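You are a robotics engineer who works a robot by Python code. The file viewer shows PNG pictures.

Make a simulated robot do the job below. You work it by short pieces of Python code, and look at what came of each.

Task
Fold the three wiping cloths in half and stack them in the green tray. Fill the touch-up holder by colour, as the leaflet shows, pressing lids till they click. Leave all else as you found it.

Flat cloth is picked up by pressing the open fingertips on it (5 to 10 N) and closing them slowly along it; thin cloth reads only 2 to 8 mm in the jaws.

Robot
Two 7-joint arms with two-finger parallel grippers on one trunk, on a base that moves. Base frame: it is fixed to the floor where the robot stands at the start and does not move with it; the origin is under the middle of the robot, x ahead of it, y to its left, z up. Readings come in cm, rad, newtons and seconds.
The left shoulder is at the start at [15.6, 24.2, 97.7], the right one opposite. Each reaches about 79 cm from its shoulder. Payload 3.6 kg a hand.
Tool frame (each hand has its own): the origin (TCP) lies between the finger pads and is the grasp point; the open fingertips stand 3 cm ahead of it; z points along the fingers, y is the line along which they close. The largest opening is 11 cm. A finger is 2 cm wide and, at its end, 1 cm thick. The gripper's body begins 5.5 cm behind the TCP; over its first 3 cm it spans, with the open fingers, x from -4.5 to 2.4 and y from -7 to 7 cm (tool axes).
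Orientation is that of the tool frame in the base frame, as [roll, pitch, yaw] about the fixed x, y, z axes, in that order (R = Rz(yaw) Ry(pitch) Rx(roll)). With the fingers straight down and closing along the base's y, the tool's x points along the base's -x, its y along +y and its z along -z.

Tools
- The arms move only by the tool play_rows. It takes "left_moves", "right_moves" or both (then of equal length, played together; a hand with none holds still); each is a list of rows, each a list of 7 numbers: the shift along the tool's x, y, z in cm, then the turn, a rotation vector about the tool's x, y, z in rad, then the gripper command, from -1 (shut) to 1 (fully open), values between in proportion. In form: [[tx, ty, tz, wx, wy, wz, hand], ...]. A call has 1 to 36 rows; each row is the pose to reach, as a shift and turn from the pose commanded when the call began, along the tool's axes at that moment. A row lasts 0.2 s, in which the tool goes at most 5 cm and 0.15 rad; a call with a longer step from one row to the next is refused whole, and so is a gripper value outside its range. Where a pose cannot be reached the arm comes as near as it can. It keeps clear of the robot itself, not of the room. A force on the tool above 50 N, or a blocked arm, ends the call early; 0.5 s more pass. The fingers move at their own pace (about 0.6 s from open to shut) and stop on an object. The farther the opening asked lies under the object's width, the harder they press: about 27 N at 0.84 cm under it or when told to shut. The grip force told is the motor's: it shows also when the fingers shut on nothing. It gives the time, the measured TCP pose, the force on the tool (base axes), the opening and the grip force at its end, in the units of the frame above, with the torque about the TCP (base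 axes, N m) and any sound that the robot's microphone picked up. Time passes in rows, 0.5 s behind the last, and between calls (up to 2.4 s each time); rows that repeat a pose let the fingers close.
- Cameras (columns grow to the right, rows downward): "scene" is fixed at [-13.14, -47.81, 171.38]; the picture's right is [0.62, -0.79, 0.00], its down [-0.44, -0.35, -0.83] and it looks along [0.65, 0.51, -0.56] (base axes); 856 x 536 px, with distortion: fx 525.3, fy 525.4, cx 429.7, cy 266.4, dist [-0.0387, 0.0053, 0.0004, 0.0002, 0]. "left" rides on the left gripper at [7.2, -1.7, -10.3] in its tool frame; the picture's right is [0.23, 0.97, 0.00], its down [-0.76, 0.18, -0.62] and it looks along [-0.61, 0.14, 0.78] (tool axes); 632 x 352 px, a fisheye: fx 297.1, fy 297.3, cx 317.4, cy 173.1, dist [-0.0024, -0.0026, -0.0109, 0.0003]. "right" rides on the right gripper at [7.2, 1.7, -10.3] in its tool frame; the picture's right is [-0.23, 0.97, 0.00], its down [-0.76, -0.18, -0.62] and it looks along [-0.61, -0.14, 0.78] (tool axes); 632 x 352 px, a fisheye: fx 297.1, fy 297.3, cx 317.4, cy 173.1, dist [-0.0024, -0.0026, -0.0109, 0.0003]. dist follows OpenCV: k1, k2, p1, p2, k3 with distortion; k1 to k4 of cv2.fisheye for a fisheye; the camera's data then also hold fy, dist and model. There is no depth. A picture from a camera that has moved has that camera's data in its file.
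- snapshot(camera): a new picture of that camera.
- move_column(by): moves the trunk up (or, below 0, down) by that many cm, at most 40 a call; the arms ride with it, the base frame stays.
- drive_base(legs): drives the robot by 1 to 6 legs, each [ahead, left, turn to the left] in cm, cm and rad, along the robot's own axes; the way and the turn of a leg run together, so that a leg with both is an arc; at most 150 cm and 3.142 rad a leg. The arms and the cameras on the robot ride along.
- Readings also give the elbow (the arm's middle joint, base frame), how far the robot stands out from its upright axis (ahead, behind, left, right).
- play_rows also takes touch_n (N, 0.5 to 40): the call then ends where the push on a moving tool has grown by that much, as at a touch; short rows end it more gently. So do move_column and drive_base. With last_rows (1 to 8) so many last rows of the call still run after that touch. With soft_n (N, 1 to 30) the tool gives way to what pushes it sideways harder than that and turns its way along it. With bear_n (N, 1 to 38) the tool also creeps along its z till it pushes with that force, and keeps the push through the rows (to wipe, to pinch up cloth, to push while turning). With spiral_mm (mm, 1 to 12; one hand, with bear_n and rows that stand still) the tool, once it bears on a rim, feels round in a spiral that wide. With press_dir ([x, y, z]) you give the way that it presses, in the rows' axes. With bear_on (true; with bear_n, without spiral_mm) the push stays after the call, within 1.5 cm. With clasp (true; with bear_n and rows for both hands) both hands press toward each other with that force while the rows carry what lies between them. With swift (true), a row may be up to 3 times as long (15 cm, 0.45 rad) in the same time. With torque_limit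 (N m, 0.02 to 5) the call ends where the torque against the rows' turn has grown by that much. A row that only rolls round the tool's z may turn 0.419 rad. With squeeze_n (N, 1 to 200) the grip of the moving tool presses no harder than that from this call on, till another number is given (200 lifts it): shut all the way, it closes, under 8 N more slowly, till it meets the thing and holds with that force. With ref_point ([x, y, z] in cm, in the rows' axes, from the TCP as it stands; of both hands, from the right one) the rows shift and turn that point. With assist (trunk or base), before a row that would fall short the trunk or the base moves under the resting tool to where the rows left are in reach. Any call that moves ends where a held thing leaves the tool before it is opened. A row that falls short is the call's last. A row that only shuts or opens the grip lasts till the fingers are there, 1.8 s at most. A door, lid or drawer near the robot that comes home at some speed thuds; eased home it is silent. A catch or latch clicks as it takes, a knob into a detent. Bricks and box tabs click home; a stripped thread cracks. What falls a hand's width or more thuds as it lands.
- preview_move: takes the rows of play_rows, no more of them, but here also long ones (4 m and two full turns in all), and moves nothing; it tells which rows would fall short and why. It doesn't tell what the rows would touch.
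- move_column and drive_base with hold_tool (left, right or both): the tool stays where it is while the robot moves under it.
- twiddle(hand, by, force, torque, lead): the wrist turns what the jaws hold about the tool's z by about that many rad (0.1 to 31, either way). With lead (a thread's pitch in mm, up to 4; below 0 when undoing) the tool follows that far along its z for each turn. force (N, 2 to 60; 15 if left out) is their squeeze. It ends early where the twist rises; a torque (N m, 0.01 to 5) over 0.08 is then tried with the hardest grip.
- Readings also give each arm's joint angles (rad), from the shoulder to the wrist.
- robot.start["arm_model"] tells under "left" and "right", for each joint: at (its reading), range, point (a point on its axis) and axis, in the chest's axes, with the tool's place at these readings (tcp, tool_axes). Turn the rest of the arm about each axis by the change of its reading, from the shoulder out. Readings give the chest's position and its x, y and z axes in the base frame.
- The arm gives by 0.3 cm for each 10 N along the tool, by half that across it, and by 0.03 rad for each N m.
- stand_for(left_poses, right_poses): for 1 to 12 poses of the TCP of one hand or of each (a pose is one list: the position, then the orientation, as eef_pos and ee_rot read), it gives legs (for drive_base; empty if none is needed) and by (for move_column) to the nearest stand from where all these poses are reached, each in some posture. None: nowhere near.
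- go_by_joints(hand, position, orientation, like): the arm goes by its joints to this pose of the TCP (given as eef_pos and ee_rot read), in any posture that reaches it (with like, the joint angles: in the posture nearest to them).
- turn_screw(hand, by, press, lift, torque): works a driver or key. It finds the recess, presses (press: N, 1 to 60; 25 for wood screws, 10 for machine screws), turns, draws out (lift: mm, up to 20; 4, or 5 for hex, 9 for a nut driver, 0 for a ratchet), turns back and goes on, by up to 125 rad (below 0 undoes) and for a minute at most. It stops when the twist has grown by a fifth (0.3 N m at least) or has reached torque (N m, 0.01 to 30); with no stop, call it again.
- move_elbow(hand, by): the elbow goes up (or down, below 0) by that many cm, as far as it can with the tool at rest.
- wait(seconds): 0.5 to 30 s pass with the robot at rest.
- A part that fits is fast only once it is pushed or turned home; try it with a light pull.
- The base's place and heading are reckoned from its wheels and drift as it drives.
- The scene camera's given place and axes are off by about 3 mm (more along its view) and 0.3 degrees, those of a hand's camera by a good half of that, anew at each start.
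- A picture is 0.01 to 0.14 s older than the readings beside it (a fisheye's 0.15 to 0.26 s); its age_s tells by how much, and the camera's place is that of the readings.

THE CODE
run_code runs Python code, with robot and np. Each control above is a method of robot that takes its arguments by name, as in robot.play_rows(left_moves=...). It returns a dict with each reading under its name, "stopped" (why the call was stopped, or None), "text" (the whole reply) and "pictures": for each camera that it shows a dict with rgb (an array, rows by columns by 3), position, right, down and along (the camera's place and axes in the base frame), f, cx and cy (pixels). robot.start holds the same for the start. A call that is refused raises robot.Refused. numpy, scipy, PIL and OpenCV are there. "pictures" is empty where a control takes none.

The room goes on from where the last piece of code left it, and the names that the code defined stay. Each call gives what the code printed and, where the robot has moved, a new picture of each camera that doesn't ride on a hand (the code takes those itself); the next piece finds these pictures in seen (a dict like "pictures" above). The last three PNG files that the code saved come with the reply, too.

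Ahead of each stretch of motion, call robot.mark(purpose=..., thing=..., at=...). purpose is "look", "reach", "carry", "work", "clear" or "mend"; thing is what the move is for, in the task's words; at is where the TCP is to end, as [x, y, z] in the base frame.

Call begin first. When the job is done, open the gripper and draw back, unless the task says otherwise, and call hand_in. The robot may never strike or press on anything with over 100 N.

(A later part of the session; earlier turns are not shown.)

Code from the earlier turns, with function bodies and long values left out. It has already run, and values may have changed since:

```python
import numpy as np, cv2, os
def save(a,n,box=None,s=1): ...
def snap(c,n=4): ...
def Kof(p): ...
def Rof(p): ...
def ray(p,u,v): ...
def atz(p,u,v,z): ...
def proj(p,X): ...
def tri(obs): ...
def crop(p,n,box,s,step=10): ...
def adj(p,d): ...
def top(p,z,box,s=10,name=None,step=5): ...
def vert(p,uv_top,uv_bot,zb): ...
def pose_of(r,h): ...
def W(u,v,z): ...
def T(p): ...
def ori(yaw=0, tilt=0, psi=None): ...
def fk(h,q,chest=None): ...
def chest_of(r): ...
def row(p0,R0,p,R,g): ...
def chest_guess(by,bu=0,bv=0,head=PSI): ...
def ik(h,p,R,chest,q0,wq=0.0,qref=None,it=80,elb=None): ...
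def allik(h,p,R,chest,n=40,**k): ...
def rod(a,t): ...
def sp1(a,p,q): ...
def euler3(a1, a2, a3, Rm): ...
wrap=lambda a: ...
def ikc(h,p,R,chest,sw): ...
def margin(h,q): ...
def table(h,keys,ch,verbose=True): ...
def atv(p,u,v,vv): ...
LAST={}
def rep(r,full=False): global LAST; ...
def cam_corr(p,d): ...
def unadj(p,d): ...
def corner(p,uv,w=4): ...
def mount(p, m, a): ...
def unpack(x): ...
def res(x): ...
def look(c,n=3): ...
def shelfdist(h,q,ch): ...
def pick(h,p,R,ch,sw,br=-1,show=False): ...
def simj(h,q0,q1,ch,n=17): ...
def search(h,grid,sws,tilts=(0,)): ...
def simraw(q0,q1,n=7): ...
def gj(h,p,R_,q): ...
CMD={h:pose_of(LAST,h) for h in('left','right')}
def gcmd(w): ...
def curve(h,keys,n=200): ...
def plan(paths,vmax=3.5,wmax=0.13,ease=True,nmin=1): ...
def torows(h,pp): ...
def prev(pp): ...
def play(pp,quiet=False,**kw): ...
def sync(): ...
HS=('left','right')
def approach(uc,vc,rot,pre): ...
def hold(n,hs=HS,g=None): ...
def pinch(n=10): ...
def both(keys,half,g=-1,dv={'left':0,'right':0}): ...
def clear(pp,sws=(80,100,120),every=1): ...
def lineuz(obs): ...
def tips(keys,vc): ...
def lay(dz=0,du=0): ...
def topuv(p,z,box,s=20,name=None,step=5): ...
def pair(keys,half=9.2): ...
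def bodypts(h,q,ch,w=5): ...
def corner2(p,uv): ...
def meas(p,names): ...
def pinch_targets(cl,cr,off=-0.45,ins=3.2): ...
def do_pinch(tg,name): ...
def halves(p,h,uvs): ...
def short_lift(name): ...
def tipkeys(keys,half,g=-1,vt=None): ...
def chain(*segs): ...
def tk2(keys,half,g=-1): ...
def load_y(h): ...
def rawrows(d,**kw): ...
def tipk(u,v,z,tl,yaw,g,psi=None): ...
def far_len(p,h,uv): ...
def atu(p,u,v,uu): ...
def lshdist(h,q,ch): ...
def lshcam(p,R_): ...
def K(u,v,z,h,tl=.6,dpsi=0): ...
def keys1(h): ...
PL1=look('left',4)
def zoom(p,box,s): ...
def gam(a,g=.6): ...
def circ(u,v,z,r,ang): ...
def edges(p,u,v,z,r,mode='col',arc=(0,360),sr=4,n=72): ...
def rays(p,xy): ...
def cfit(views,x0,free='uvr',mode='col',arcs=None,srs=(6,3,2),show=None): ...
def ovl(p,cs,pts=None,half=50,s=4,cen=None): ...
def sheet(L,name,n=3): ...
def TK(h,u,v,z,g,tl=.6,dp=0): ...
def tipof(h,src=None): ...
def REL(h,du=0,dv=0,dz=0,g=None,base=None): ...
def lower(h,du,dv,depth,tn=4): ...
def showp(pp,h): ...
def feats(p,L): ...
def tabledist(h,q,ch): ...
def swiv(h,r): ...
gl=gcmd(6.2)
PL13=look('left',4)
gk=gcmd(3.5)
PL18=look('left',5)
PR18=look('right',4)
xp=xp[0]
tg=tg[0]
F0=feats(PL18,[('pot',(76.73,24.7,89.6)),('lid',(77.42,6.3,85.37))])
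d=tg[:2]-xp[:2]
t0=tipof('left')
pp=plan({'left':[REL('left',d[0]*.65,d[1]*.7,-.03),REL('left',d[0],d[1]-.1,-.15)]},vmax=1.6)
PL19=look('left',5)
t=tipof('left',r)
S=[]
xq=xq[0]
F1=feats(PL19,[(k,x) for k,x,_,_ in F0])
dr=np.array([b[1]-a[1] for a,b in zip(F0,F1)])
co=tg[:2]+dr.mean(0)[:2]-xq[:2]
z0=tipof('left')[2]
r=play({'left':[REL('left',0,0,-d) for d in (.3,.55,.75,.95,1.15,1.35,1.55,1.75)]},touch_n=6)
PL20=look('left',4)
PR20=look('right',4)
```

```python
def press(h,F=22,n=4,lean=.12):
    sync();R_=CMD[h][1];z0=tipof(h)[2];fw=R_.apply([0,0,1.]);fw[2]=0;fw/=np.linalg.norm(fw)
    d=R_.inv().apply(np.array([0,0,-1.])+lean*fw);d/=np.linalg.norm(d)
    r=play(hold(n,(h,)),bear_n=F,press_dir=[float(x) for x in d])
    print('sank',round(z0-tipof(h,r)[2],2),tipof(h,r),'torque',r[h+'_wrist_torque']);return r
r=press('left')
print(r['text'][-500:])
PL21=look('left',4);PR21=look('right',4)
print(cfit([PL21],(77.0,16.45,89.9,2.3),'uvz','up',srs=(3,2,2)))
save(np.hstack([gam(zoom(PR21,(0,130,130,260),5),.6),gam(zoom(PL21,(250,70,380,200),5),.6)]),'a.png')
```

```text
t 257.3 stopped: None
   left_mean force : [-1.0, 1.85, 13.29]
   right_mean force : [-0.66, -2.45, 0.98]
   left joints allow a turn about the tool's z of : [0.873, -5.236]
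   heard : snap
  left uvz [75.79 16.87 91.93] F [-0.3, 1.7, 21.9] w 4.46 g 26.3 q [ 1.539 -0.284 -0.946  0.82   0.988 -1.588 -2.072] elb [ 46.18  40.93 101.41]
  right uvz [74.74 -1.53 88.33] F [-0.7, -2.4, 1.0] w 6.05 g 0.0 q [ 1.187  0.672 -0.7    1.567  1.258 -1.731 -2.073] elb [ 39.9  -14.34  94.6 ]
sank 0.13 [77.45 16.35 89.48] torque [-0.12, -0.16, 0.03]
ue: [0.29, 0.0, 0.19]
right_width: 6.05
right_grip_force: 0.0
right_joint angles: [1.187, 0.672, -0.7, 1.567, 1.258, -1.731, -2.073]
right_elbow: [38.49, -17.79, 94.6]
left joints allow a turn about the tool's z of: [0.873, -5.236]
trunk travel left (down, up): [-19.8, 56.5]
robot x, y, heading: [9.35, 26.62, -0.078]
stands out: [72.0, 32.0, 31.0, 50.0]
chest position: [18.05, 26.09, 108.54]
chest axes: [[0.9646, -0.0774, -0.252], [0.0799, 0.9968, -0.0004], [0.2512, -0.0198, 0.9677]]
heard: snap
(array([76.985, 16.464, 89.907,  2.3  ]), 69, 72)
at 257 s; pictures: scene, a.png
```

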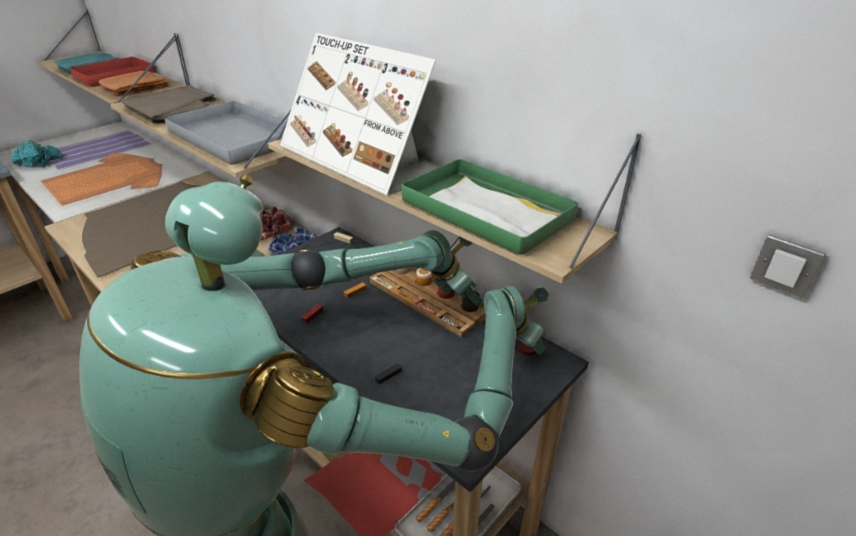

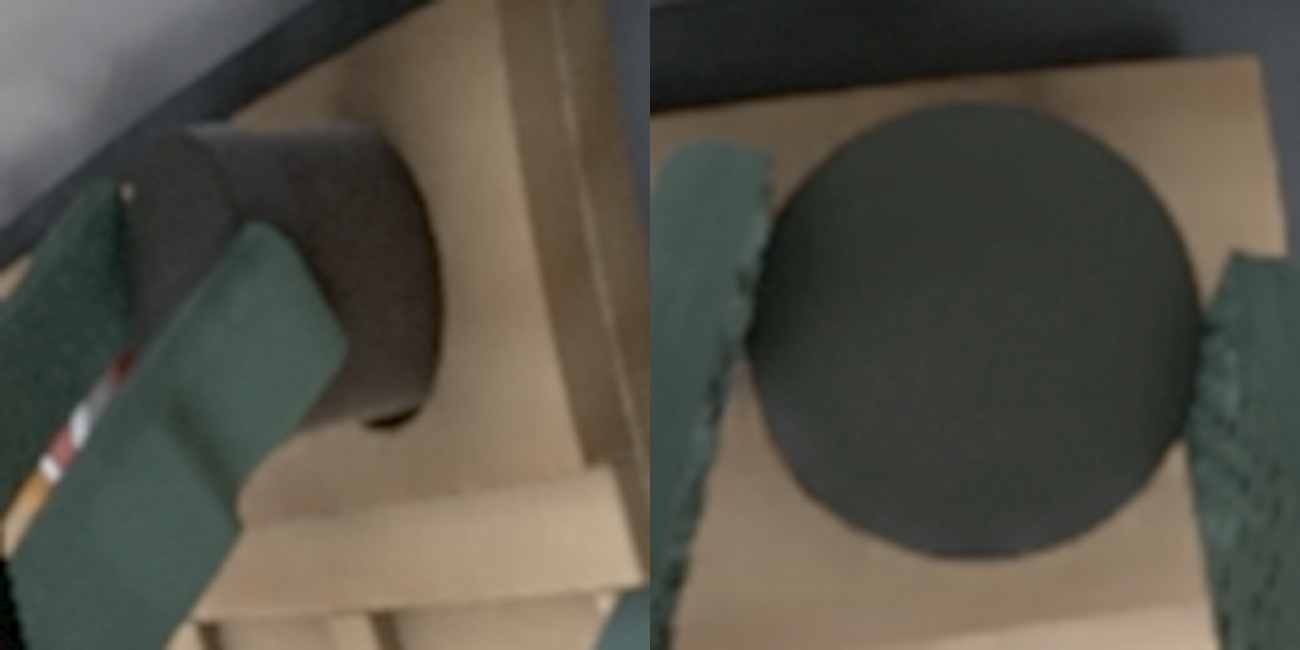

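```python
s=robot.snapshot(camera='left');print([k for k in s.keys()]);print(s.get('left_contact_force'),s.get('left_eef_pos'))
ch=chest_of(LAST);print([swiv(h,LAST) for h in HS])
for dp in (0,-.2,-.4,.2):
    p,R_,_=TK('left',69.6,51.8,84.8,0,dp=dp);print(dp,[(sw,T(fk('left',q,ch)[2][3]).round(0).tolist(),tabledist('left',q,ch),round(margin('left',q),2)) for sw in (42,46,56) for q in [pick('left',p,R_,ch,sw)]])
print('lid_c',cfit([PL13],(69.1,51.8,85.3,2.3),'uv','down',srs=(4,2,2)),cfit([PL1],(69.1,51.8,85.3,2.3),'uv','down',srs=(4,2,2)))
```

```text
['stopped', 'text', 'taken', 'pictures']
None None
[48, 54]
0 [(42, [37.0, 67.0, 89.0], 4.7, np.float64(0.63)), (46, [37.0, 68.0, 90.0], 5.7, np.float64(0.63)), (56, [37.0, 70.0, 93.0], 8.7, np.float64(0.63))]
-0.2 [(42, [36.0, 68.0, 89.0], 5.0, np.float64(0.65)), (46, [36.0, 69.0, 90.0], 6.0, np.float64(0.65)), (56, [36.0, 71.0, 93.0], 8.9, np.float64(0.65))]
-0.4 [(42, [36.0, 69.0, 89.0], 5.5, np.float64(0.61)), (46, [36.0, 70.0, 90.0], 6.4, np.float64(0.62)), (56, [36.0, 72.0, 93.0], 9.2, np.float64(0.65))]
0.2 [(42, [38.0, 65.0, 89.0], 4.7, np.float64(0.65)), (46, [38.0, 67.0, 90.0], 5.7, np.float64(0.65)), (56, [39.0, 69.0, 93.0], 8.7, np.float64(0.65))]
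lid_c (array([69.102, 51.725, 85.3  ,  2.3  ]), 66, 72) (array([69.019, 51.839, 85.3  ,  2.3  ]), 60, 70)
at 257 s; pictures: none, as the robot has not moved
```

```python
sync()
robot.mark(purpose='reach',thing='red lid',at=[float(x) for x in TK('right',76.6,-1.6,85,gl)[0]])
r=play({'right':[REL('right',.13,-.07,-d) for d in (.3,.55,.75,.9,1.05,1.2,1.35,1.5)]},touch_n=2.5)
PR22=look('right',3)
print(tipof('right',r),cfit([PR22],(76.1,-1.45,85.6,2.3),'uvz','cold',srs=(4,3,2)))
```

```text
off right 0.54 0.003
t 259.4 stopped: stopped in row 8 (right hand): the force on the tool changed by as much as was asked; the commanded pose now lies on the row's line, as far along as the tool got
   right joints allow a turn about the tool's z of : [6.109, -0.873]
   stopped in row 8 (right hand) : the force on the tool changed by as much as was asked; the commanded pose now lies on the row's line, as far along as the tool got
  left uvz [75.83 16.83 91.94] F [-3.3, 1.7, 3.5] w 4.46 g 27.3 q [ 1.541 -0.284 -0.944  0.822  0.991 -1.595 -2.068] elb [ 46.18  40.93 101.41]
  right uvz [74.94 -1.65 87.36] F [-0.6, -2.3, 1.4] w 6.03 g 0.1 q [ 1.175  0.67  -0.702  1.557  1.241 -1.703 -2.087] elb [ 39.74 -14.35  94.2 ]
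[76.63 -1.64 84.88] (array([76.145, -1.483, 85.677,  2.3  ]), 72, 72)
at 259 s; pictures: scene
```

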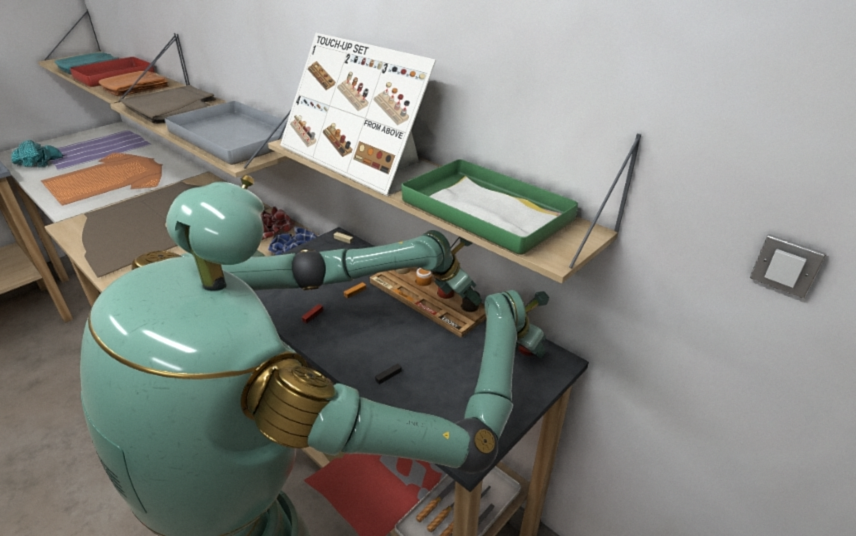

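```python
sync()
r=play({'right':[REL('right',0,0,.04,gk)]*3,'left':[REL('left',g=gl)]*3})
assert r['right_width']>4.2
robot.mark(purpose='clear',thing='black lid',at=[float(x) for x in TK('left',73,18.5,91.3,gl,dp=-.3)[0]])
r=robot.move_elbow(hand='left',by=2.5);rep(r);print([swiv(h,r) for h in HS])
sync();tl=tipof('left');tr=tipof('right')
pp=plan({'left':[TK('left',tl[0]-1.2,tl[1]+.35,90.9,gl,dp=-.3),TK('left',72.8,18.8,91.3,gl,dp=-.28),TK('left',70,26,91.2,gl,dp=-.22),TK('left',68.3,42,89.8,gl,dp=-.08),TK('left',68.3,50.3,88.2,gl),TK('left',69.6,51.8,85.6,gl)],
        'right':[TK('right',tr[0],tr[1],85.9,gk),TK('right',76,-.8,87.6,gk),TK('right',73,4,89.6,gk),TK('right',70.6,15.5,91,gk),TK('right',71,22.5,91.25,gk),TK('right',72.4,25.05,91.25,gk)]},vmax=3.4)
print(len(pp['left']),prev(pp));clear(pp,(50,70));showp(pp,'left');showp(pp,'right')
robot.mark(purpose='carry',thing='red lid',at=[float(x) for x in TK('right',76.8,25.1,89.8,gk)[0]])
r=play(pp)
print([swiv(h,r) for h in HS],tabledist('left',np.array(r['left_joint angles']),chest_of(r)))
PL23=look('left',4);PR23=look('right',5)
save(np.vstack([PL23['rgb'],PR23['rgb']]),'h.png',None,1.8)
```

```text
t 261.1 stopped: None
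   left_mean force : [-0.24, -0.36, 0.11]
   right_mean force : [-1.17, -2.67, 4.57]
   left joints allow a turn about the tool's z of : [1.047, -5.236]
   right joints allow a turn about the tool's z of : [6.109, -0.873]
  left uvz [75.87 16.87 91.92] F [-0.3, -0.2, 0.0] w 6.16 g 0.0 q [ 1.539 -0.283 -0.944  0.827  0.99  -1.595 -2.066] elb [ 46.17  40.92 101.3 ]
  right uvz [74.96 -1.65 87.36] F [-1.0, -2.7, 4.7] w 4.46 g 25.4 q [ 1.173  0.672 -0.702  1.559  1.237 -1.702 -2.089] elb [ 39.74 -14.35  94.2 ]
t 261.8 stopped: None
  left uvz [75.86 16.82 91.93] F [0.2, -0.5, -0.2] w 6.16 g 0.0 q [ 1.628 -0.236 -1.162  0.826  1.168 -1.513 -2.007] elb [ 46.97  42.08 103.29]
  right uvz [74.96 -1.65 87.36] F [-0.9, -2.2, 4.7] w 4.46 g 25.7 q [ 1.173  0.672 -0.702  1.559  1.237 -1.7   -2.089] elb [ 39.74 -14.35  94.2 ]
[62, 54]
14 every row is in reach
left [2.9, 2.4, 2.4, 2.6, 2.9, 3.2, 3.5, 4.0, 4.5, 5.0, 5.4, 6.0, 7.5, 8.4]
right [3.9, 4.3, 5.3, 4.5, 4.0, 3.6, 3.3, 3.1, 3.0, 2.9, 2.8, 2.6, 2.5, 2.4]
left [[76.6, 16.6, 90.8], [73.7, 18.0, 91.3], [71.8, 20.5, 91.3], [70.6, 23.5, 91.2], [69.9, 26.7, 91.2], [69.5, 29.9, 91.0], [69.2, 33.2, 90.8], [68.8, 36.4, 90.5], [68.5, 39.6, 90.1], [68.2, 42.9, 89.7], [68.1, 46.1, 89.3], [68.2, 49.3, 88.6], [69.0, 51.4, 86.7], [69.6, 51.8, 85.6]]
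right [[76.7, -1.6, 85.7], [76.3, -1.2, 87.1], [75.3, 0.1, 88.3], [73.8, 2.2, 89.1], [72.8, 4.5, 89.7], [72.2, 6.7, 90.1], [71.7, 9.0, 90.4], [71.2, 11.3, 90.7], [70.8, 13.7, 90.9], [70.5, 16.2, 91.0], [70.6, 18.6, 91.2], [70.8, 21.4, 91.2], [71.8, 24.2, 91.2], [72.4, 25.1, 91.2]]
t 265.1 stopped: None
   left joints allow a turn about the tool's z of : [1.222, -5.76]
   right joints allow a turn about the tool's z of : [4.887, -1.571]
  left uvz [68.02 51.85 87.89] F [0.3, -0.2, 0.3] w 6.16 g 0.0 q [ 1.321  0.822 -1.052  1.888  1.335 -1.712 -1.707] elb [38.23 73.04 98.11]
  right uvz [70.68 25.17 93.62] F [-0.3, -2.2, 0.8] w 4.46 g 25.0 q [ 1.449  0.143 -1.011  1.534  1.323 -2.164 -1.379] elb [47.55  1.57 97.89]
[70, 54] 13.9
at 265 s; pictures: scene, h.png
```

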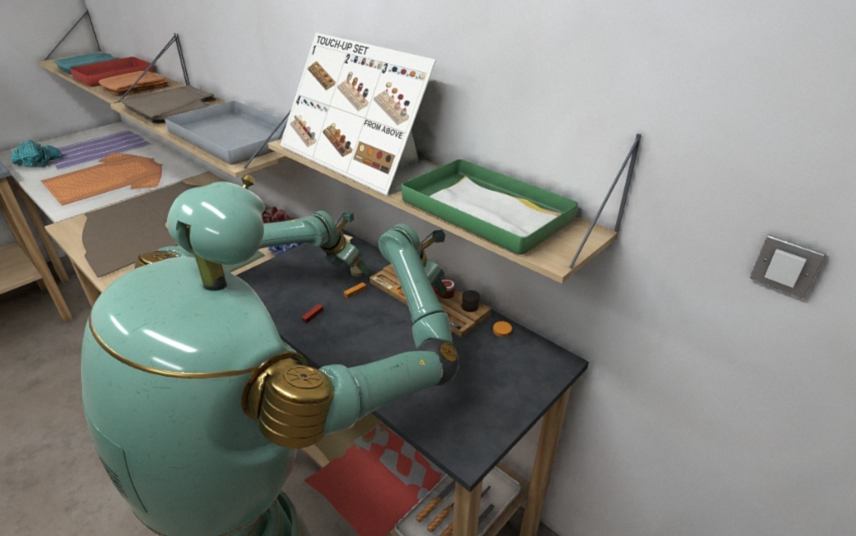

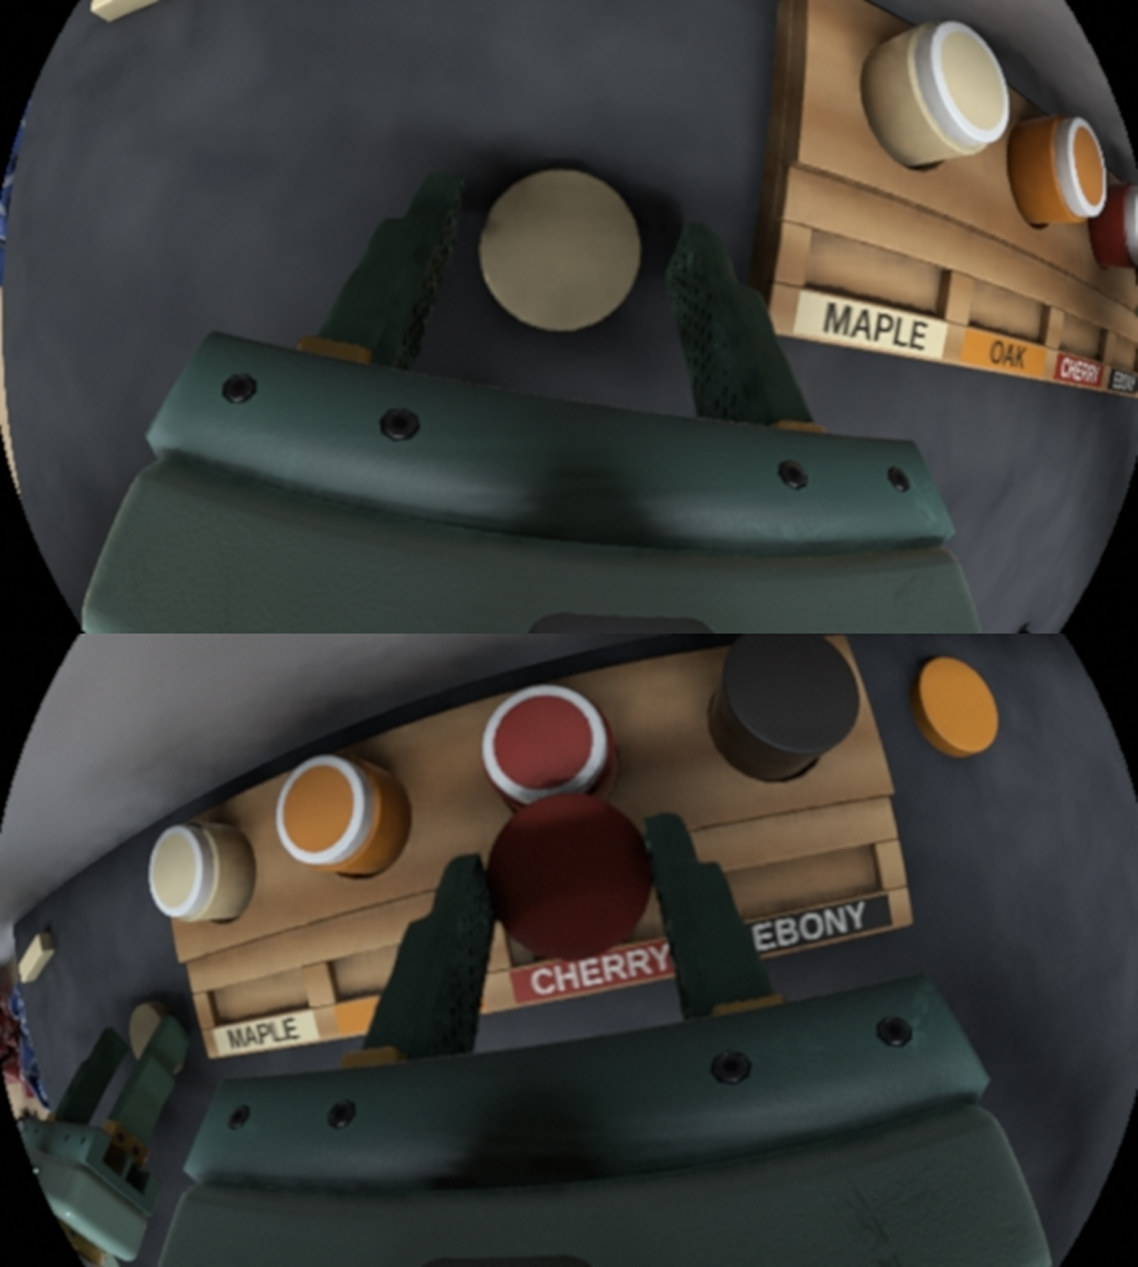

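```python
S=[];t=tipof('right',r)
xp=cfit([PR23],(t[0]-.48,t[1]+.16,t[2]+.8,2.3),'uvz','col',show=S,srs=(4,2,2));print(t,xp);xp=xp[0]
tg=cfit([PR23],(76.35,25.2,90.2,1.57),'uvz','bup',srs=(8,3,2),show=S);print('pot r',tg);tg=tg[0]
print('pot o',cfit([PR23],(76.3,33.4,90.2,1.57),'uvz','bup',srs=(8,3,2),show=S))
print('lid o',cfit([PR23],(77.1,6.9,85.8,2.3),'uvz','rdown',srs=(6,3,2),show=S))
print('lid c',cfit([PL23],(69.1,51.85,85.3,2.3),'uvz','down',srs=(6,3,2),show=S),tipof('left',r))
sheet(S,'a.png',3)
```

```text
[72.38 25.16 91.15] (array([71.875, 25.337, 91.855,  2.3  ]), 62, 68)
pot r (array([76.305, 25.488, 90.347,  1.57 ]), 72, 72)
pot o (array([76.297, 33.774, 90.291,  1.57 ]), 72, 72)
lid o (array([77.107,  7.179, 85.996,  2.3  ]), 72, 72)
lid c (array([69.081, 51.872, 85.317,  2.3  ]), 72, 72) [69.7  51.84 85.41]
at 265 s; pictures: a.png
```

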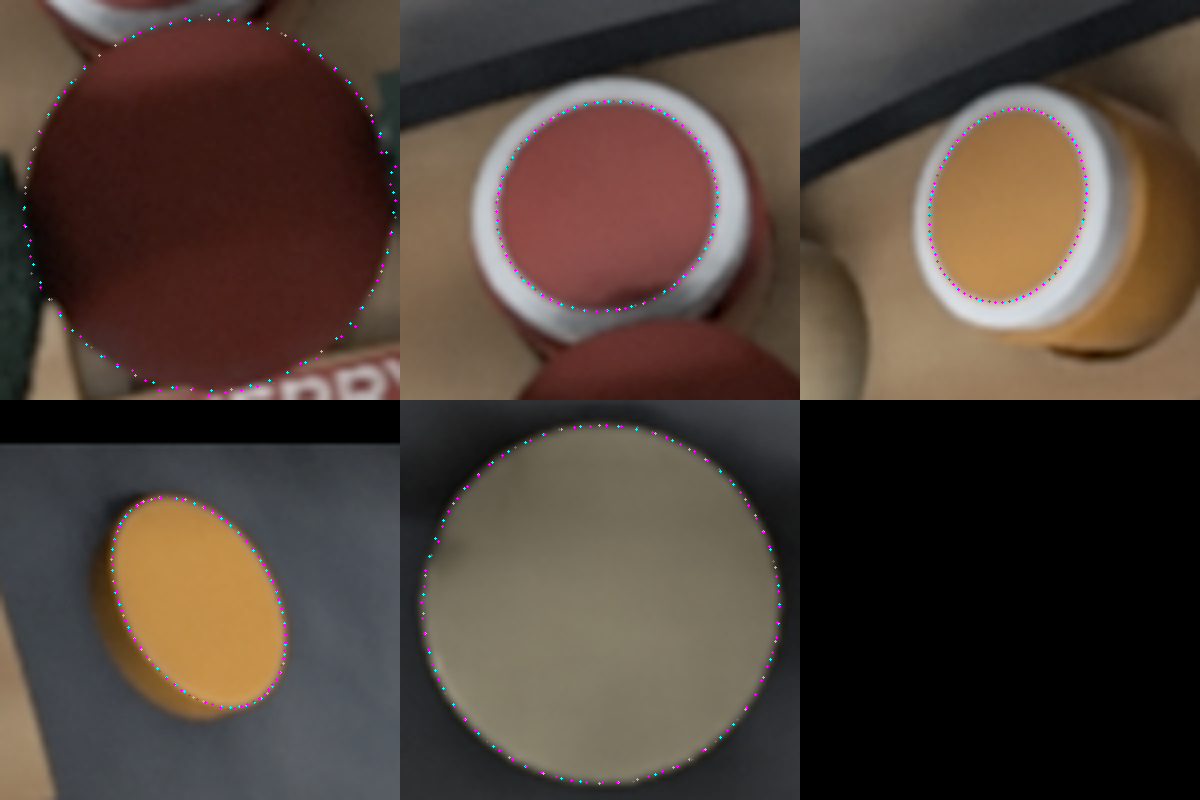

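```python
def lid_on(h,P0,xp,tg,FL,mode,pre=(0,0,0),other=None,which=None):
    F0=feats(P0,FL);d=tg[:2]-xp[:2]+np.array(pre[:2])
    sync();t0=tipof(h)
    pp=plan({h:[REL(h,d[0]*.65,d[1]*.7,max(0,pre[2])),REL(h,d[0],d[1],pre[2])]},vmax=1.6)
    if other: pp[other[0]]=other[1](len(pp[h]))
    r=play(pp)
    P1=look(h,5);t=tipof(h,r)
    xq=cfit([P1],(*(xp[:3]+t-t0),2.3),'uvz',mode,srs=(3,2,2));print(xq,xp[:3]+t-t0);xq=xq[0]
    F1=feats(P1,[(k,x) for k,x,_,_ in F0]);print(F0,F1,sep='\n')
    dr=np.array([b[1]-a[1] for a,b in zip(F0,F1)]);print(dr)
    co=tg[:2]+dr.mean(0)[:2]-xq[:2];print('corr',co)
    assert np.abs(co).max()<.3 and np.ptp(dr,axis=0).max()<.2
    sync();z0=tipof(h)[2];exp=xq[2]-tg[2]-.3
    robot.mark(purpose='work',thing=which,at=[float(x) for x in REL(h,0,0,-exp-.1)[0]])
    r=play({h:[REL(h,co[0],co[1],-d) for d in [.1]+list(np.arange(.4,exp+.75,.22))]},touch_n=6)
    s=z0-tipof(h,r)[2];print('sank',round(s,2),'expected',round(exp,2))
    assert s>exp-.3
    return press(h)
def down_l(n): return [REL('left',-.1*min(1,(i+1)/2),.1*min(1,(i+1)/2),-.47*min(1,(i+1)/(n-1))) for i in range(n)]
r=lid_on('right',PR23,xp,tg,[('pot',(76.3,33.77,90.3)),('lid',(77.1,7.18,86.0))],'col',pre=(.12,0,.03),other=('left',down_l),which='red lid')
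PR24=look('right',4);PL24=look('left',4)
print('lid c',cfit([PL24],(69.1,51.85,85.3,2.3),'uvz','down',srs=(4,3,2)),tipof('left',r))
save(np.vstack([PL24['rgb'],PR24['rgb']]),'h.png',None,1.8)
```

```text
t 266.5 stopped: None
   left joints allow a turn about the tool's z of : [1.222, -5.76]
   right joints allow a turn about the tool's z of : [5.061, -1.396]
  left uvz [67.97 51.92 87.49] F [-0.1, -0.1, 0.1] w 6.16 g 0.0 q [ 1.312  0.826 -1.052  1.888  1.323 -1.702 -1.71 ] elb [38.12 73.02 97.9 ]
  right uvz [75.31 25.27 93.56] F [-0.4, -2.4, 0.9] w 4.46 g 25.2 q [ 1.506  0.084 -1.004  1.29   1.218 -1.969 -1.588] elb [48.07  3.46 99.6 ]
(array([76.488, 25.427, 91.774,  2.3  ]), 65, 68) [76.505 25.437 91.795]
[('pot', array([76.294, 33.769, 90.3  ]), 72, 72), ('lid', array([77.106,  7.181, 86.   ]), 72, 72)]
[('pot', array([76.624, 33.541, 90.3  ]), 72, 72), ('lid', array([77.367,  6.975, 86.   ]), 71, 72)]
[[ 0.33  -0.228  0.   ]
 [ 0.261 -0.206  0.   ]]
corr [ 0.113 -0.156]
  off right 1.11 0.003
t 268.2 stopped: stopped in row 6 (right hand): the force on the tool changed by as much as was asked; the commanded pose now lies on the row's line, as far along as the tool got
   right joints allow a turn about the tool's z of : [5.061, -1.396]
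   stopped in row 6 (right hand) : the force on the tool changed by as much as was asked; the commanded pose now lies on the row's line, as far along as the tool got
  left uvz [67.97 51.91 87.51] F [0.1, -0.1, 0.3] w 6.16 g 0.1 q [ 1.312  0.826 -1.052  1.888  1.323 -1.702 -1.71 ] elb [38.12 73.02 97.9 ]
  right uvz [75.43 25.11 92.95] F [-0.8, -2.3, 0.9] w 4.46 g 25.2 q [ 1.496  0.089 -1.009  1.29   1.204 -1.951 -1.597] elb [47.99  3.32 99.3 ]
sank 0.61 expected 1.13
Traceback (most recent call last):
  File "code135", line 20, in <module>
    r=lid_on('right',PR23,xp,tg,[('pot',(76.3,33.77,90.3)),('lid',(77.1,7.18,86.0))],'col',pre=(.12,0,.03),other=('left',down_l),which='red lid')
  File "code135", line 17, in lid_on
    assert s>exp-.3
           ^^^^^^^^
AssertionError
at 268 s; pictures: scene
```

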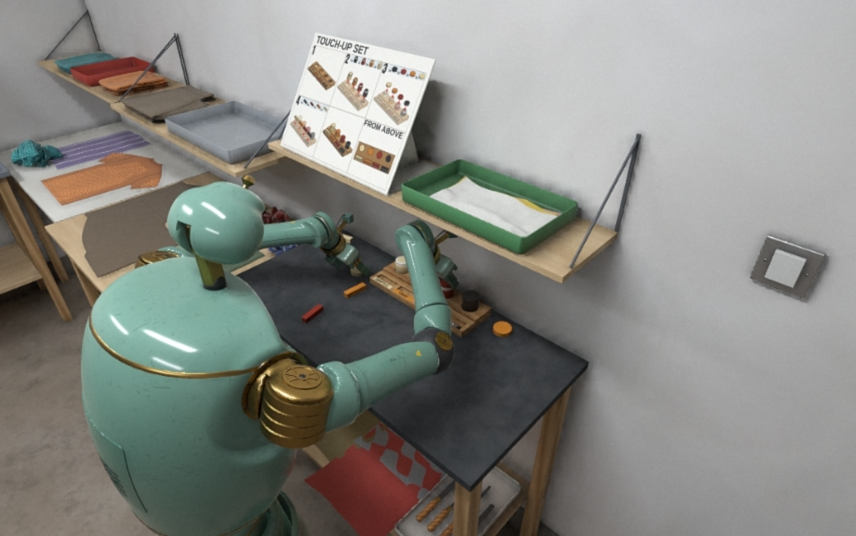

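```python
PR24=look('right',5);PL24=look('left',5);S=[]
t=tipof('right',LAST);print(t)
xq=cfit([PR24],(76.6,25.27,91.17,2.3),'uvz','col',srs=(3,2,2),show=S);print('lid',xq)
print('pot o',cfit([PR24],(76.6,33.5,90.3,1.57),'uvz','bup',srs=(5,3,2),show=S),cfit([PR24],(76.6,33.5,90.3,1.57),'uv','bup',srs=(5,3,2)))
print('pot c',cfit([PR24],(76.5,41.8,90.3,1.57),'uvz','bup',srs=(5,3,2)),cfit([PR23],(76.2,42,90.3,1.57),'uvz','bup',srs=(5,3,2)))
print('lid o',cfit([PR24],(77.37,6.97,86,2.3),'uvz','rdown',srs=(4,3,2)))
print('lid k',cfit([PR24],(76.8,17,90.5,2.3),'uvz','col',srs=(5,3,2),show=S),cfit([PR23],(76.5,17.2,90.5,2.3),'uvz','col',srs=(5,3,2),show=S))
sheet(S,'a.png',2)
save(np.vstack([PL24['rgb'],PR24['rgb']]),'h.png',None,1.8)
save(np.hstack([gam(zoom(PL24,(552,60,632,180),7),.7),gam(zoom(PR24,(250,70,370,190),7),.7)]),'b.png')
```

```text
[77.13 25.11 90.48]
lid (array([76.57 , 25.263, 91.165,  2.3  ]), 62, 67)
pot o (array([76.231, 33.561, 90.214,  1.57 ]), 72, 72) (array([76.227, 33.504, 90.3  ,  1.57 ]), 72, 72)
pot c (array([76.098, 41.877, 90.081,  1.57 ]), 72, 72) (array([76.151, 42.076, 90.179,  1.57 ]), 72, 72)
lid o (array([76.961,  6.934, 85.953,  2.3  ]), 71, 72)
lid k (array([76.548, 17.051, 90.454,  2.3  ]), 62, 69) (array([76.687, 17.322, 90.571,  2.3  ]), 50, 54)
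at 268 s; pictures: a.png, h.png, b.png
```

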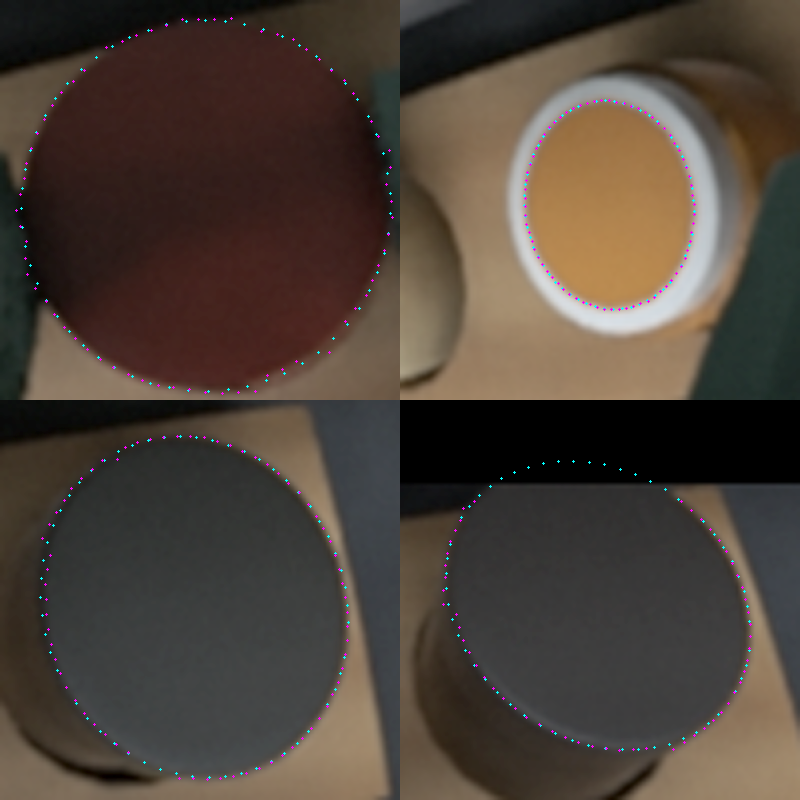

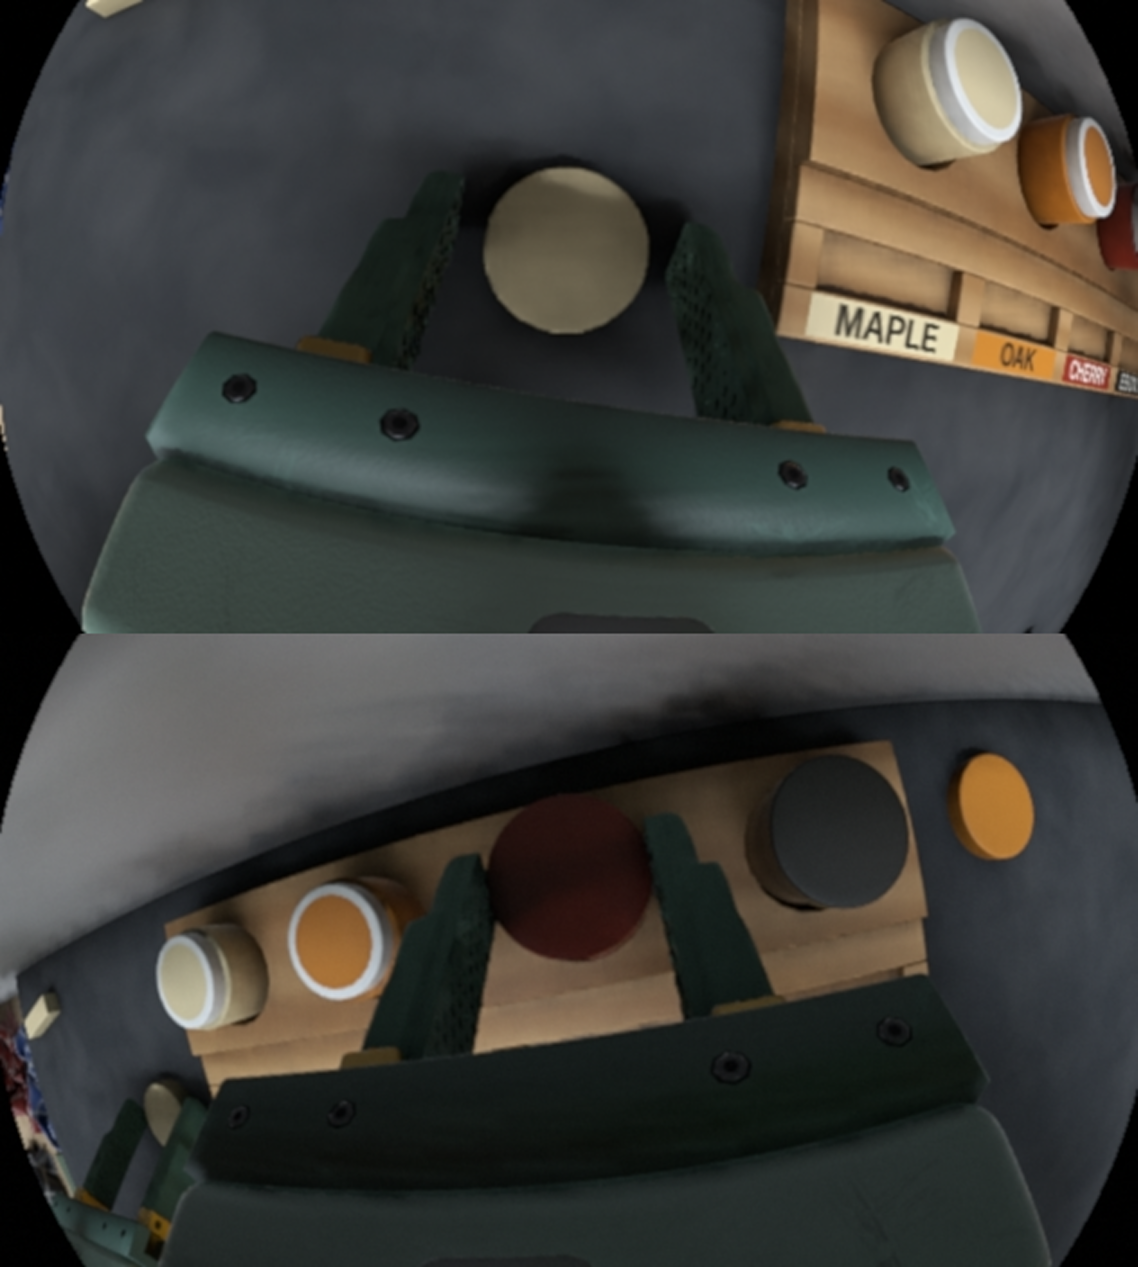

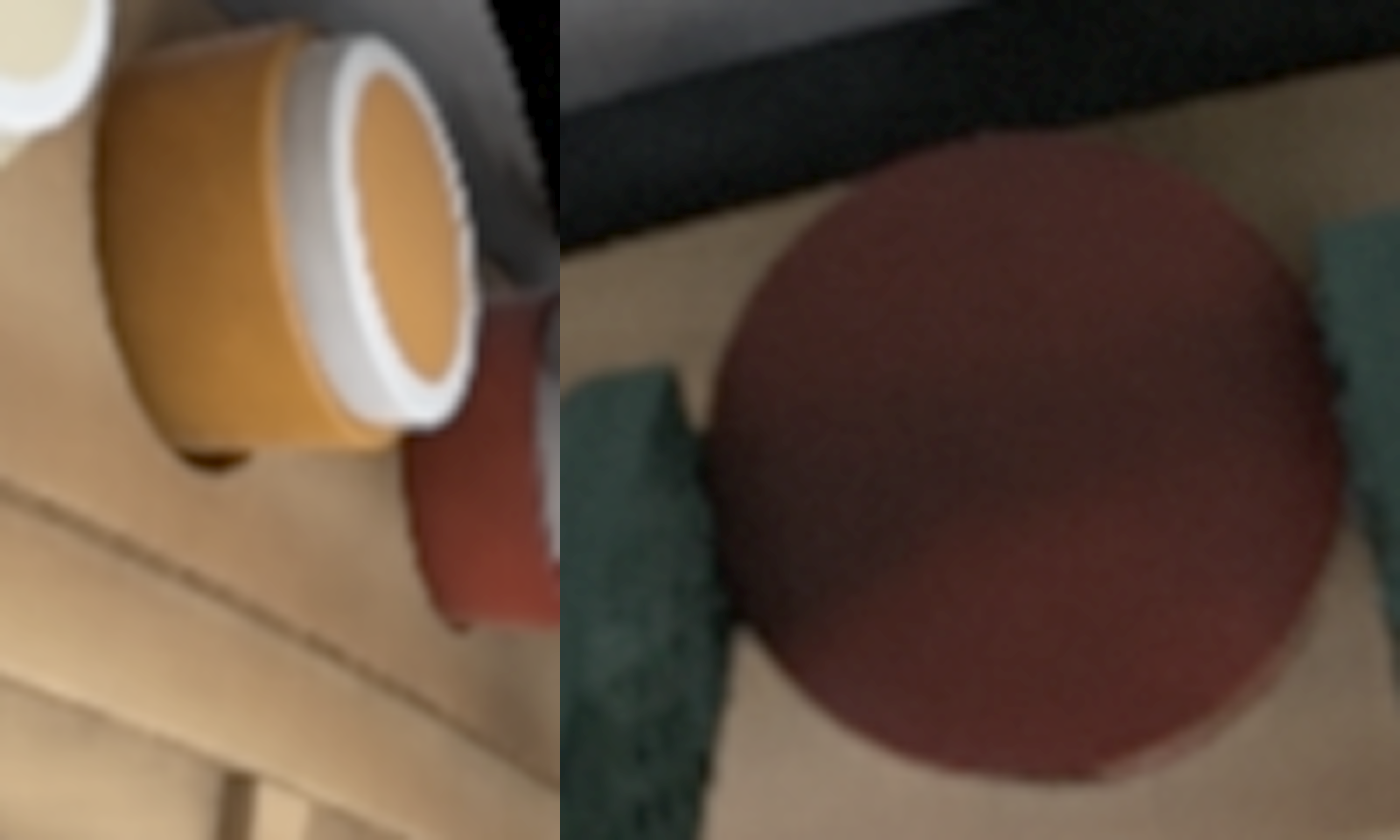

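```python
sync();h='right';z0=tipof(h)[2]
robot.mark(purpose='mend',thing='red lid',at=[float(x) for x in REL(h,-.37,0,-.7)[0]])
r=play({h:[REL(h,-.15,0,.12),REL(h,-.37,-.02,.1),REL(h,-.37,-.02,0)]+[REL(h,-.37,-.02,-d) for d in (.2,.4,.6,.8,1.0,1.2)]},touch_n=6)
s=z0-tipof(h,r)[2];print('sank',s)
if s>.4:
    robot.mark(purpose='work',thing='red lid',at=[float(x) for x in REL(h,0,0,-.15)[0]])
    r=press(h)
```

```text
off right 0.6 0.007
t 270.6 stopped: stopped in row 9 (right hand): the force on the tool changed by as much as was asked; the commanded pose now lies on the row's line, as far along as the tool got
   right joints allow a turn about the tool's z of : [5.061, -1.396]
   stopped in row 9 (right hand) : the force on the tool changed by as much as was asked; the commanded pose now lies on the row's line, as far along as the tool got
  left uvz [67.94 51.91 87.51] F [0.3, -0.1, 0.1] w 6.16 g 0.1 q [ 1.312  0.826 -1.052  1.888  1.323 -1.702 -1.71 ] elb [38.12 73.02 97.9 ]
  right uvz [74.99 25.1  92.35] F [-0.5, -2.2, 3.6] w 4.46 g 25.3 q [ 1.478  0.099 -1.018  1.319  1.189 -1.95  -1.581] elb [47.82  3.   98.7 ]
sank 0.5900000000000034
t 271.6 stopped: None
   left_mean force : [0.27, -0.11, 0.17]
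   right_mean force : [-1.58, -3.07, 13.9]
   right joints allow a turn about the tool's z of : [5.061, -1.396]
   heard : snap
  left uvz [67.84 51.92 87.6 ] F [0.2, -0.2, 0.1] w 6.16 g 0.1 q [ 1.311  0.826 -1.054  1.887  1.321 -1.7   -1.71 ] elb [38.12 73.02 97.9 ]
  right uvz [74.96 25.11 92.18] F [-1.3, -3.2, 21.2] w 4.46 g 25.5 q [ 1.473  0.099 -1.019  1.316  1.176 -1.936 -1.588] elb [47.83  3.02 98.6 ]
sank 0.16 [76.7  25.1  89.73] torque [0.18, -0.24, 0.17]
at 272 s; pictures: scene
```

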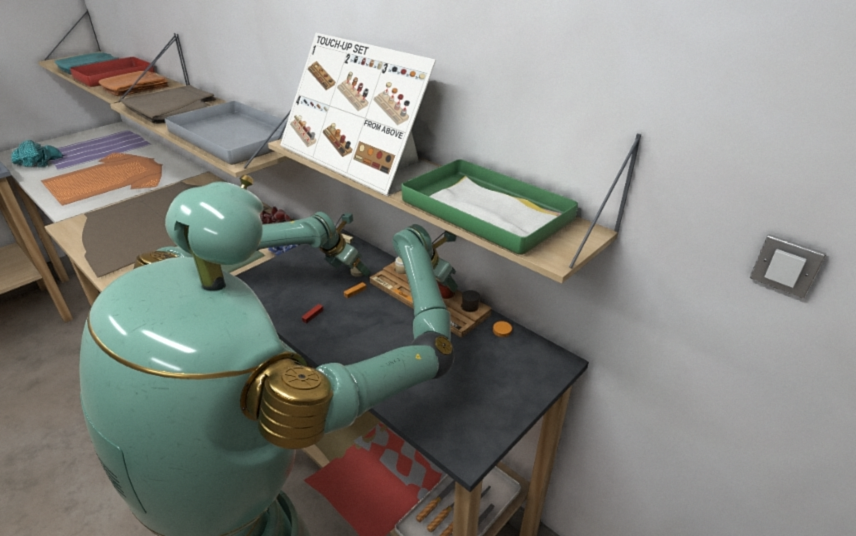

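```python
PL25=look('left',4);PR25=look('right',4)
r=LAST
x=cfit([PL25],(69.1,51.85,85.3,2.3),'uvz','down',srs=(4,3,2));print('lid c',x,T(PL25['position']),T(PL24['position']),cfit([PL24],(69.1,51.85,85.3,2.3),'uvz','down',srs=(4,3,2)))
print('red lid',cfit([PR25],(76.2,25.25,90.45,2.3),'uvz','col',srs=(3,2,2)),'black lid',cfit([PR25],(76.5,17.05,90.45,2.3),'uvz','col',srs=(3,2,2)))
sync();g59=gcmd(5.9)
robot.mark(purpose='reach',thing='cream lid',at=[float(x) for x in REL('left',0,0,-.1)[0]])
r=play({'left':[REL('left',-.04,.03,-.1,gcmd(5.6))]+[REL('left',-.04,.03,-.1,gk)]*2,'right':[REL('right',g=g59)]*3})
assert r['left_width']>4.2
sync();tl=tipof('left');tr=tipof('right')
robot.mark(purpose='clear',thing='red lid',at=[float(x) for x in TK('right',73,23,91.6,g59)[0]])
pp=plan({'right':[TK('right',tr[0]-1.2,tr[1],91.2,g59),TK('right',73,23,91.7,g59),TK('right',71.6,16,91.5,g59),TK('right',73,9.2,90.3,g59),TK('right',75.7,6.9,88.2,g59),TK('right',77.4,6.8,85.7,g59)],
        'left':[TK('left',tl[0],tl[1],86,gk),TK('left',69.7,51.2,87.8,gk),TK('left',70,48.5,89.8,gk),TK('left',70.7,45,90.7,gk),TK('left',71.7,42,91,gk),TK('left',72.5,41.1,91,gk)]},vmax=3.0)
print(len(pp['left']),prev(pp));clear(pp,(55,75));showp(pp,'left');showp(pp,'right')
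robot.mark(purpose='carry',thing='cream lid',at=[float(x) for x in TK('left',76.9,41.1,89.5,gk)[0]])
r=play(pp)
```

```text
lid c (array([69.072, 51.838, 85.371,  2.3  ]), 72, 72) [ 68.13  53.5  100.09] [ 68.28  53.49 100.  ] (array([69.038, 51.83 , 85.433,  2.3  ]), 72, 72)
red lid (array([76.158, 25.291, 90.394,  2.3  ]), 65, 68) black lid (array([76.596, 17.016, 90.382,  2.3  ]), 60, 67)
t 273.7 stopped: None
   left_mean force : [0.35, 0.1, 0.18]
   right_mean force : [-0.6, -2.29, 1.01]
   left joints allow a turn about the tool's z of : [1.222, -5.76]
   right joints allow a turn about the tool's z of : [5.061, -1.396]
  left uvz [67.97 51.96 87.42] F [0.4, 0.0, 0.2] w 4.5 g 26.6 q [ 1.311  0.826 -1.054  1.888  1.321 -1.7   -1.71 ] elb [38.13 73.11 97.9 ]
  right uvz [75.16 25.15 92.15] F [-0.5, -2.2, 1.1] w 5.87 g 0.0 q [ 1.477  0.098 -1.019  1.312  1.18  -1.936 -1.587] elb [47.81  3.02 98.71]
11 every row is in reach
right [2.9, 2.0, 2.0, 2.1, 2.2, 2.4, 2.8, 3.6, 4.9, 3.8, 3.2]
left [8.3, 6.9, 5.7, 4.9, 4.3, 3.9, 3.5, 3.1, 2.8, 2.7, 2.6]
left [[69.7, 52.0, 85.6], [69.7, 51.6, 87.2], [69.7, 50.8, 88.3], [69.8, 49.8, 89.1], [70.0, 48.7, 89.7], [70.2, 47.5, 90.2], [70.4, 46.2, 90.5], [70.8, 44.5, 90.8], [71.5, 42.5, 91.0], [72.2, 41.3, 91.0], [72.5, 41.1, 91.0]]
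right [[76.2, 25.2, 90.8], [73.9, 24.1, 91.6], [72.5, 21.8, 91.7], [71.8, 19.1, 91.6], [71.6, 16.4, 91.5], [71.9, 13.7, 91.3], [72.4, 11.1, 90.8], [73.3, 8.6, 90.0], [75.1, 7.1, 88.7], [76.8, 6.8, 86.6], [77.4, 6.8, 85.7]]
  off right 0.83 0.013
t 277.0 stopped: None
   left joints allow a turn about the tool's z of : [1.396, -5.411]
   right joints allow a turn about the tool's z of : [5.76, -1.047]
  left uvz [70.8  41.15 93.49] F [-0.1, -0.4, -0.4] w 4.5 g 27.1 q [ 1.531  0.497 -1.131  1.709  1.44  -1.943 -1.492] elb [ 45.21  64.41 100.8 ]
  right uvz [75.5   6.64 87.39] F [-4.4, -3.3, 7.1] w 5.87 g 0.1 q [ 1.272  0.524 -0.853  1.525  1.21  -1.77  -1.901] elb [ 42.97 -10.16  94.81]
at 277 s; pictures: scene
```

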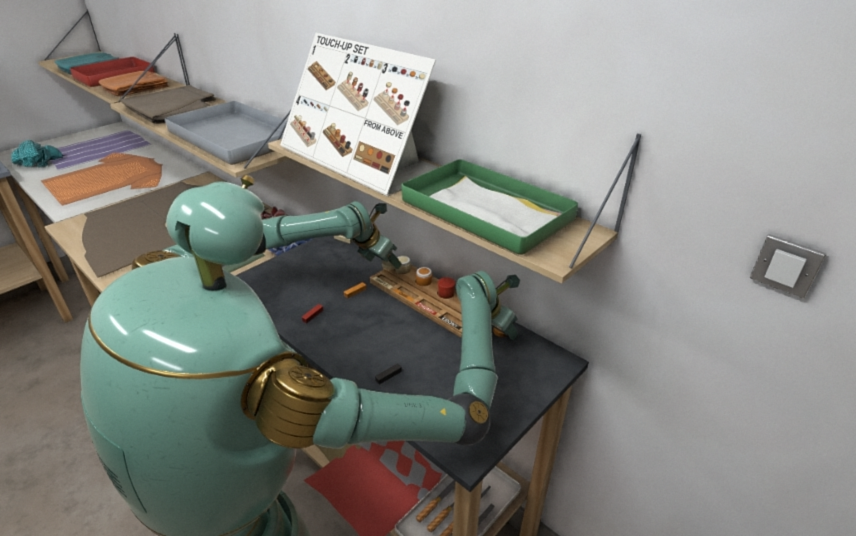

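```python
PL26=look('left',5);PR26=look('right',5);r=LAST;S=[]
print(tipof('right',r),(pose_of(r,'right')[1]*ori(np.pi,.6).inv()).as_rotvec(),(pose_of(r,'left')[1]*ori(np.pi,.6).inv()).as_rotvec())
print('lid o',cfit([PR26],(76.95,6.95,85.7,2.3),'uvz','rdown',srs=(6,3,2),show=S))
t=tipof('left',r)
xp=cfit([PL26],(t[0]-.6,t[1]-.08,t[2]+.45,2.3),'uvz','col',show=S,srs=(4,2,2));print(t,xp);xp=xp[0]
tg=cfit([PL26],(76.5,41.1,89.7,1.57),'uvz','bup',srs=(8,3,2),show=S);print('pot c',tg);tg=tg[0]
print('pot o',cfit([PL26],(76.6,32.9,89.7,1.57),'uvz','bup',srs=(8,3,2),show=S))
sheet(S,'a.png',2)
save(np.vstack([PL26['rgb'],PR26['rgb']]),'h.png',None,1.8)
```

```text
[77.16  6.65 84.89] [0.003 0.013 0.   ] [ 0.003 -0.001  0.004]
lid o (array([77.036,  7.   , 85.689,  2.3  ]), 72, 72)
[72.49 41.17 91.02] (array([71.96 , 41.096, 91.327,  2.3  ]), 58, 62)
pot c (array([76.648, 41.202, 89.955,  1.57 ]), 65, 66)
pot o (array([76.807, 33.   , 89.91 ,  1.57 ]), 72, 72)
at 277 s; pictures: a.png, h.png
```

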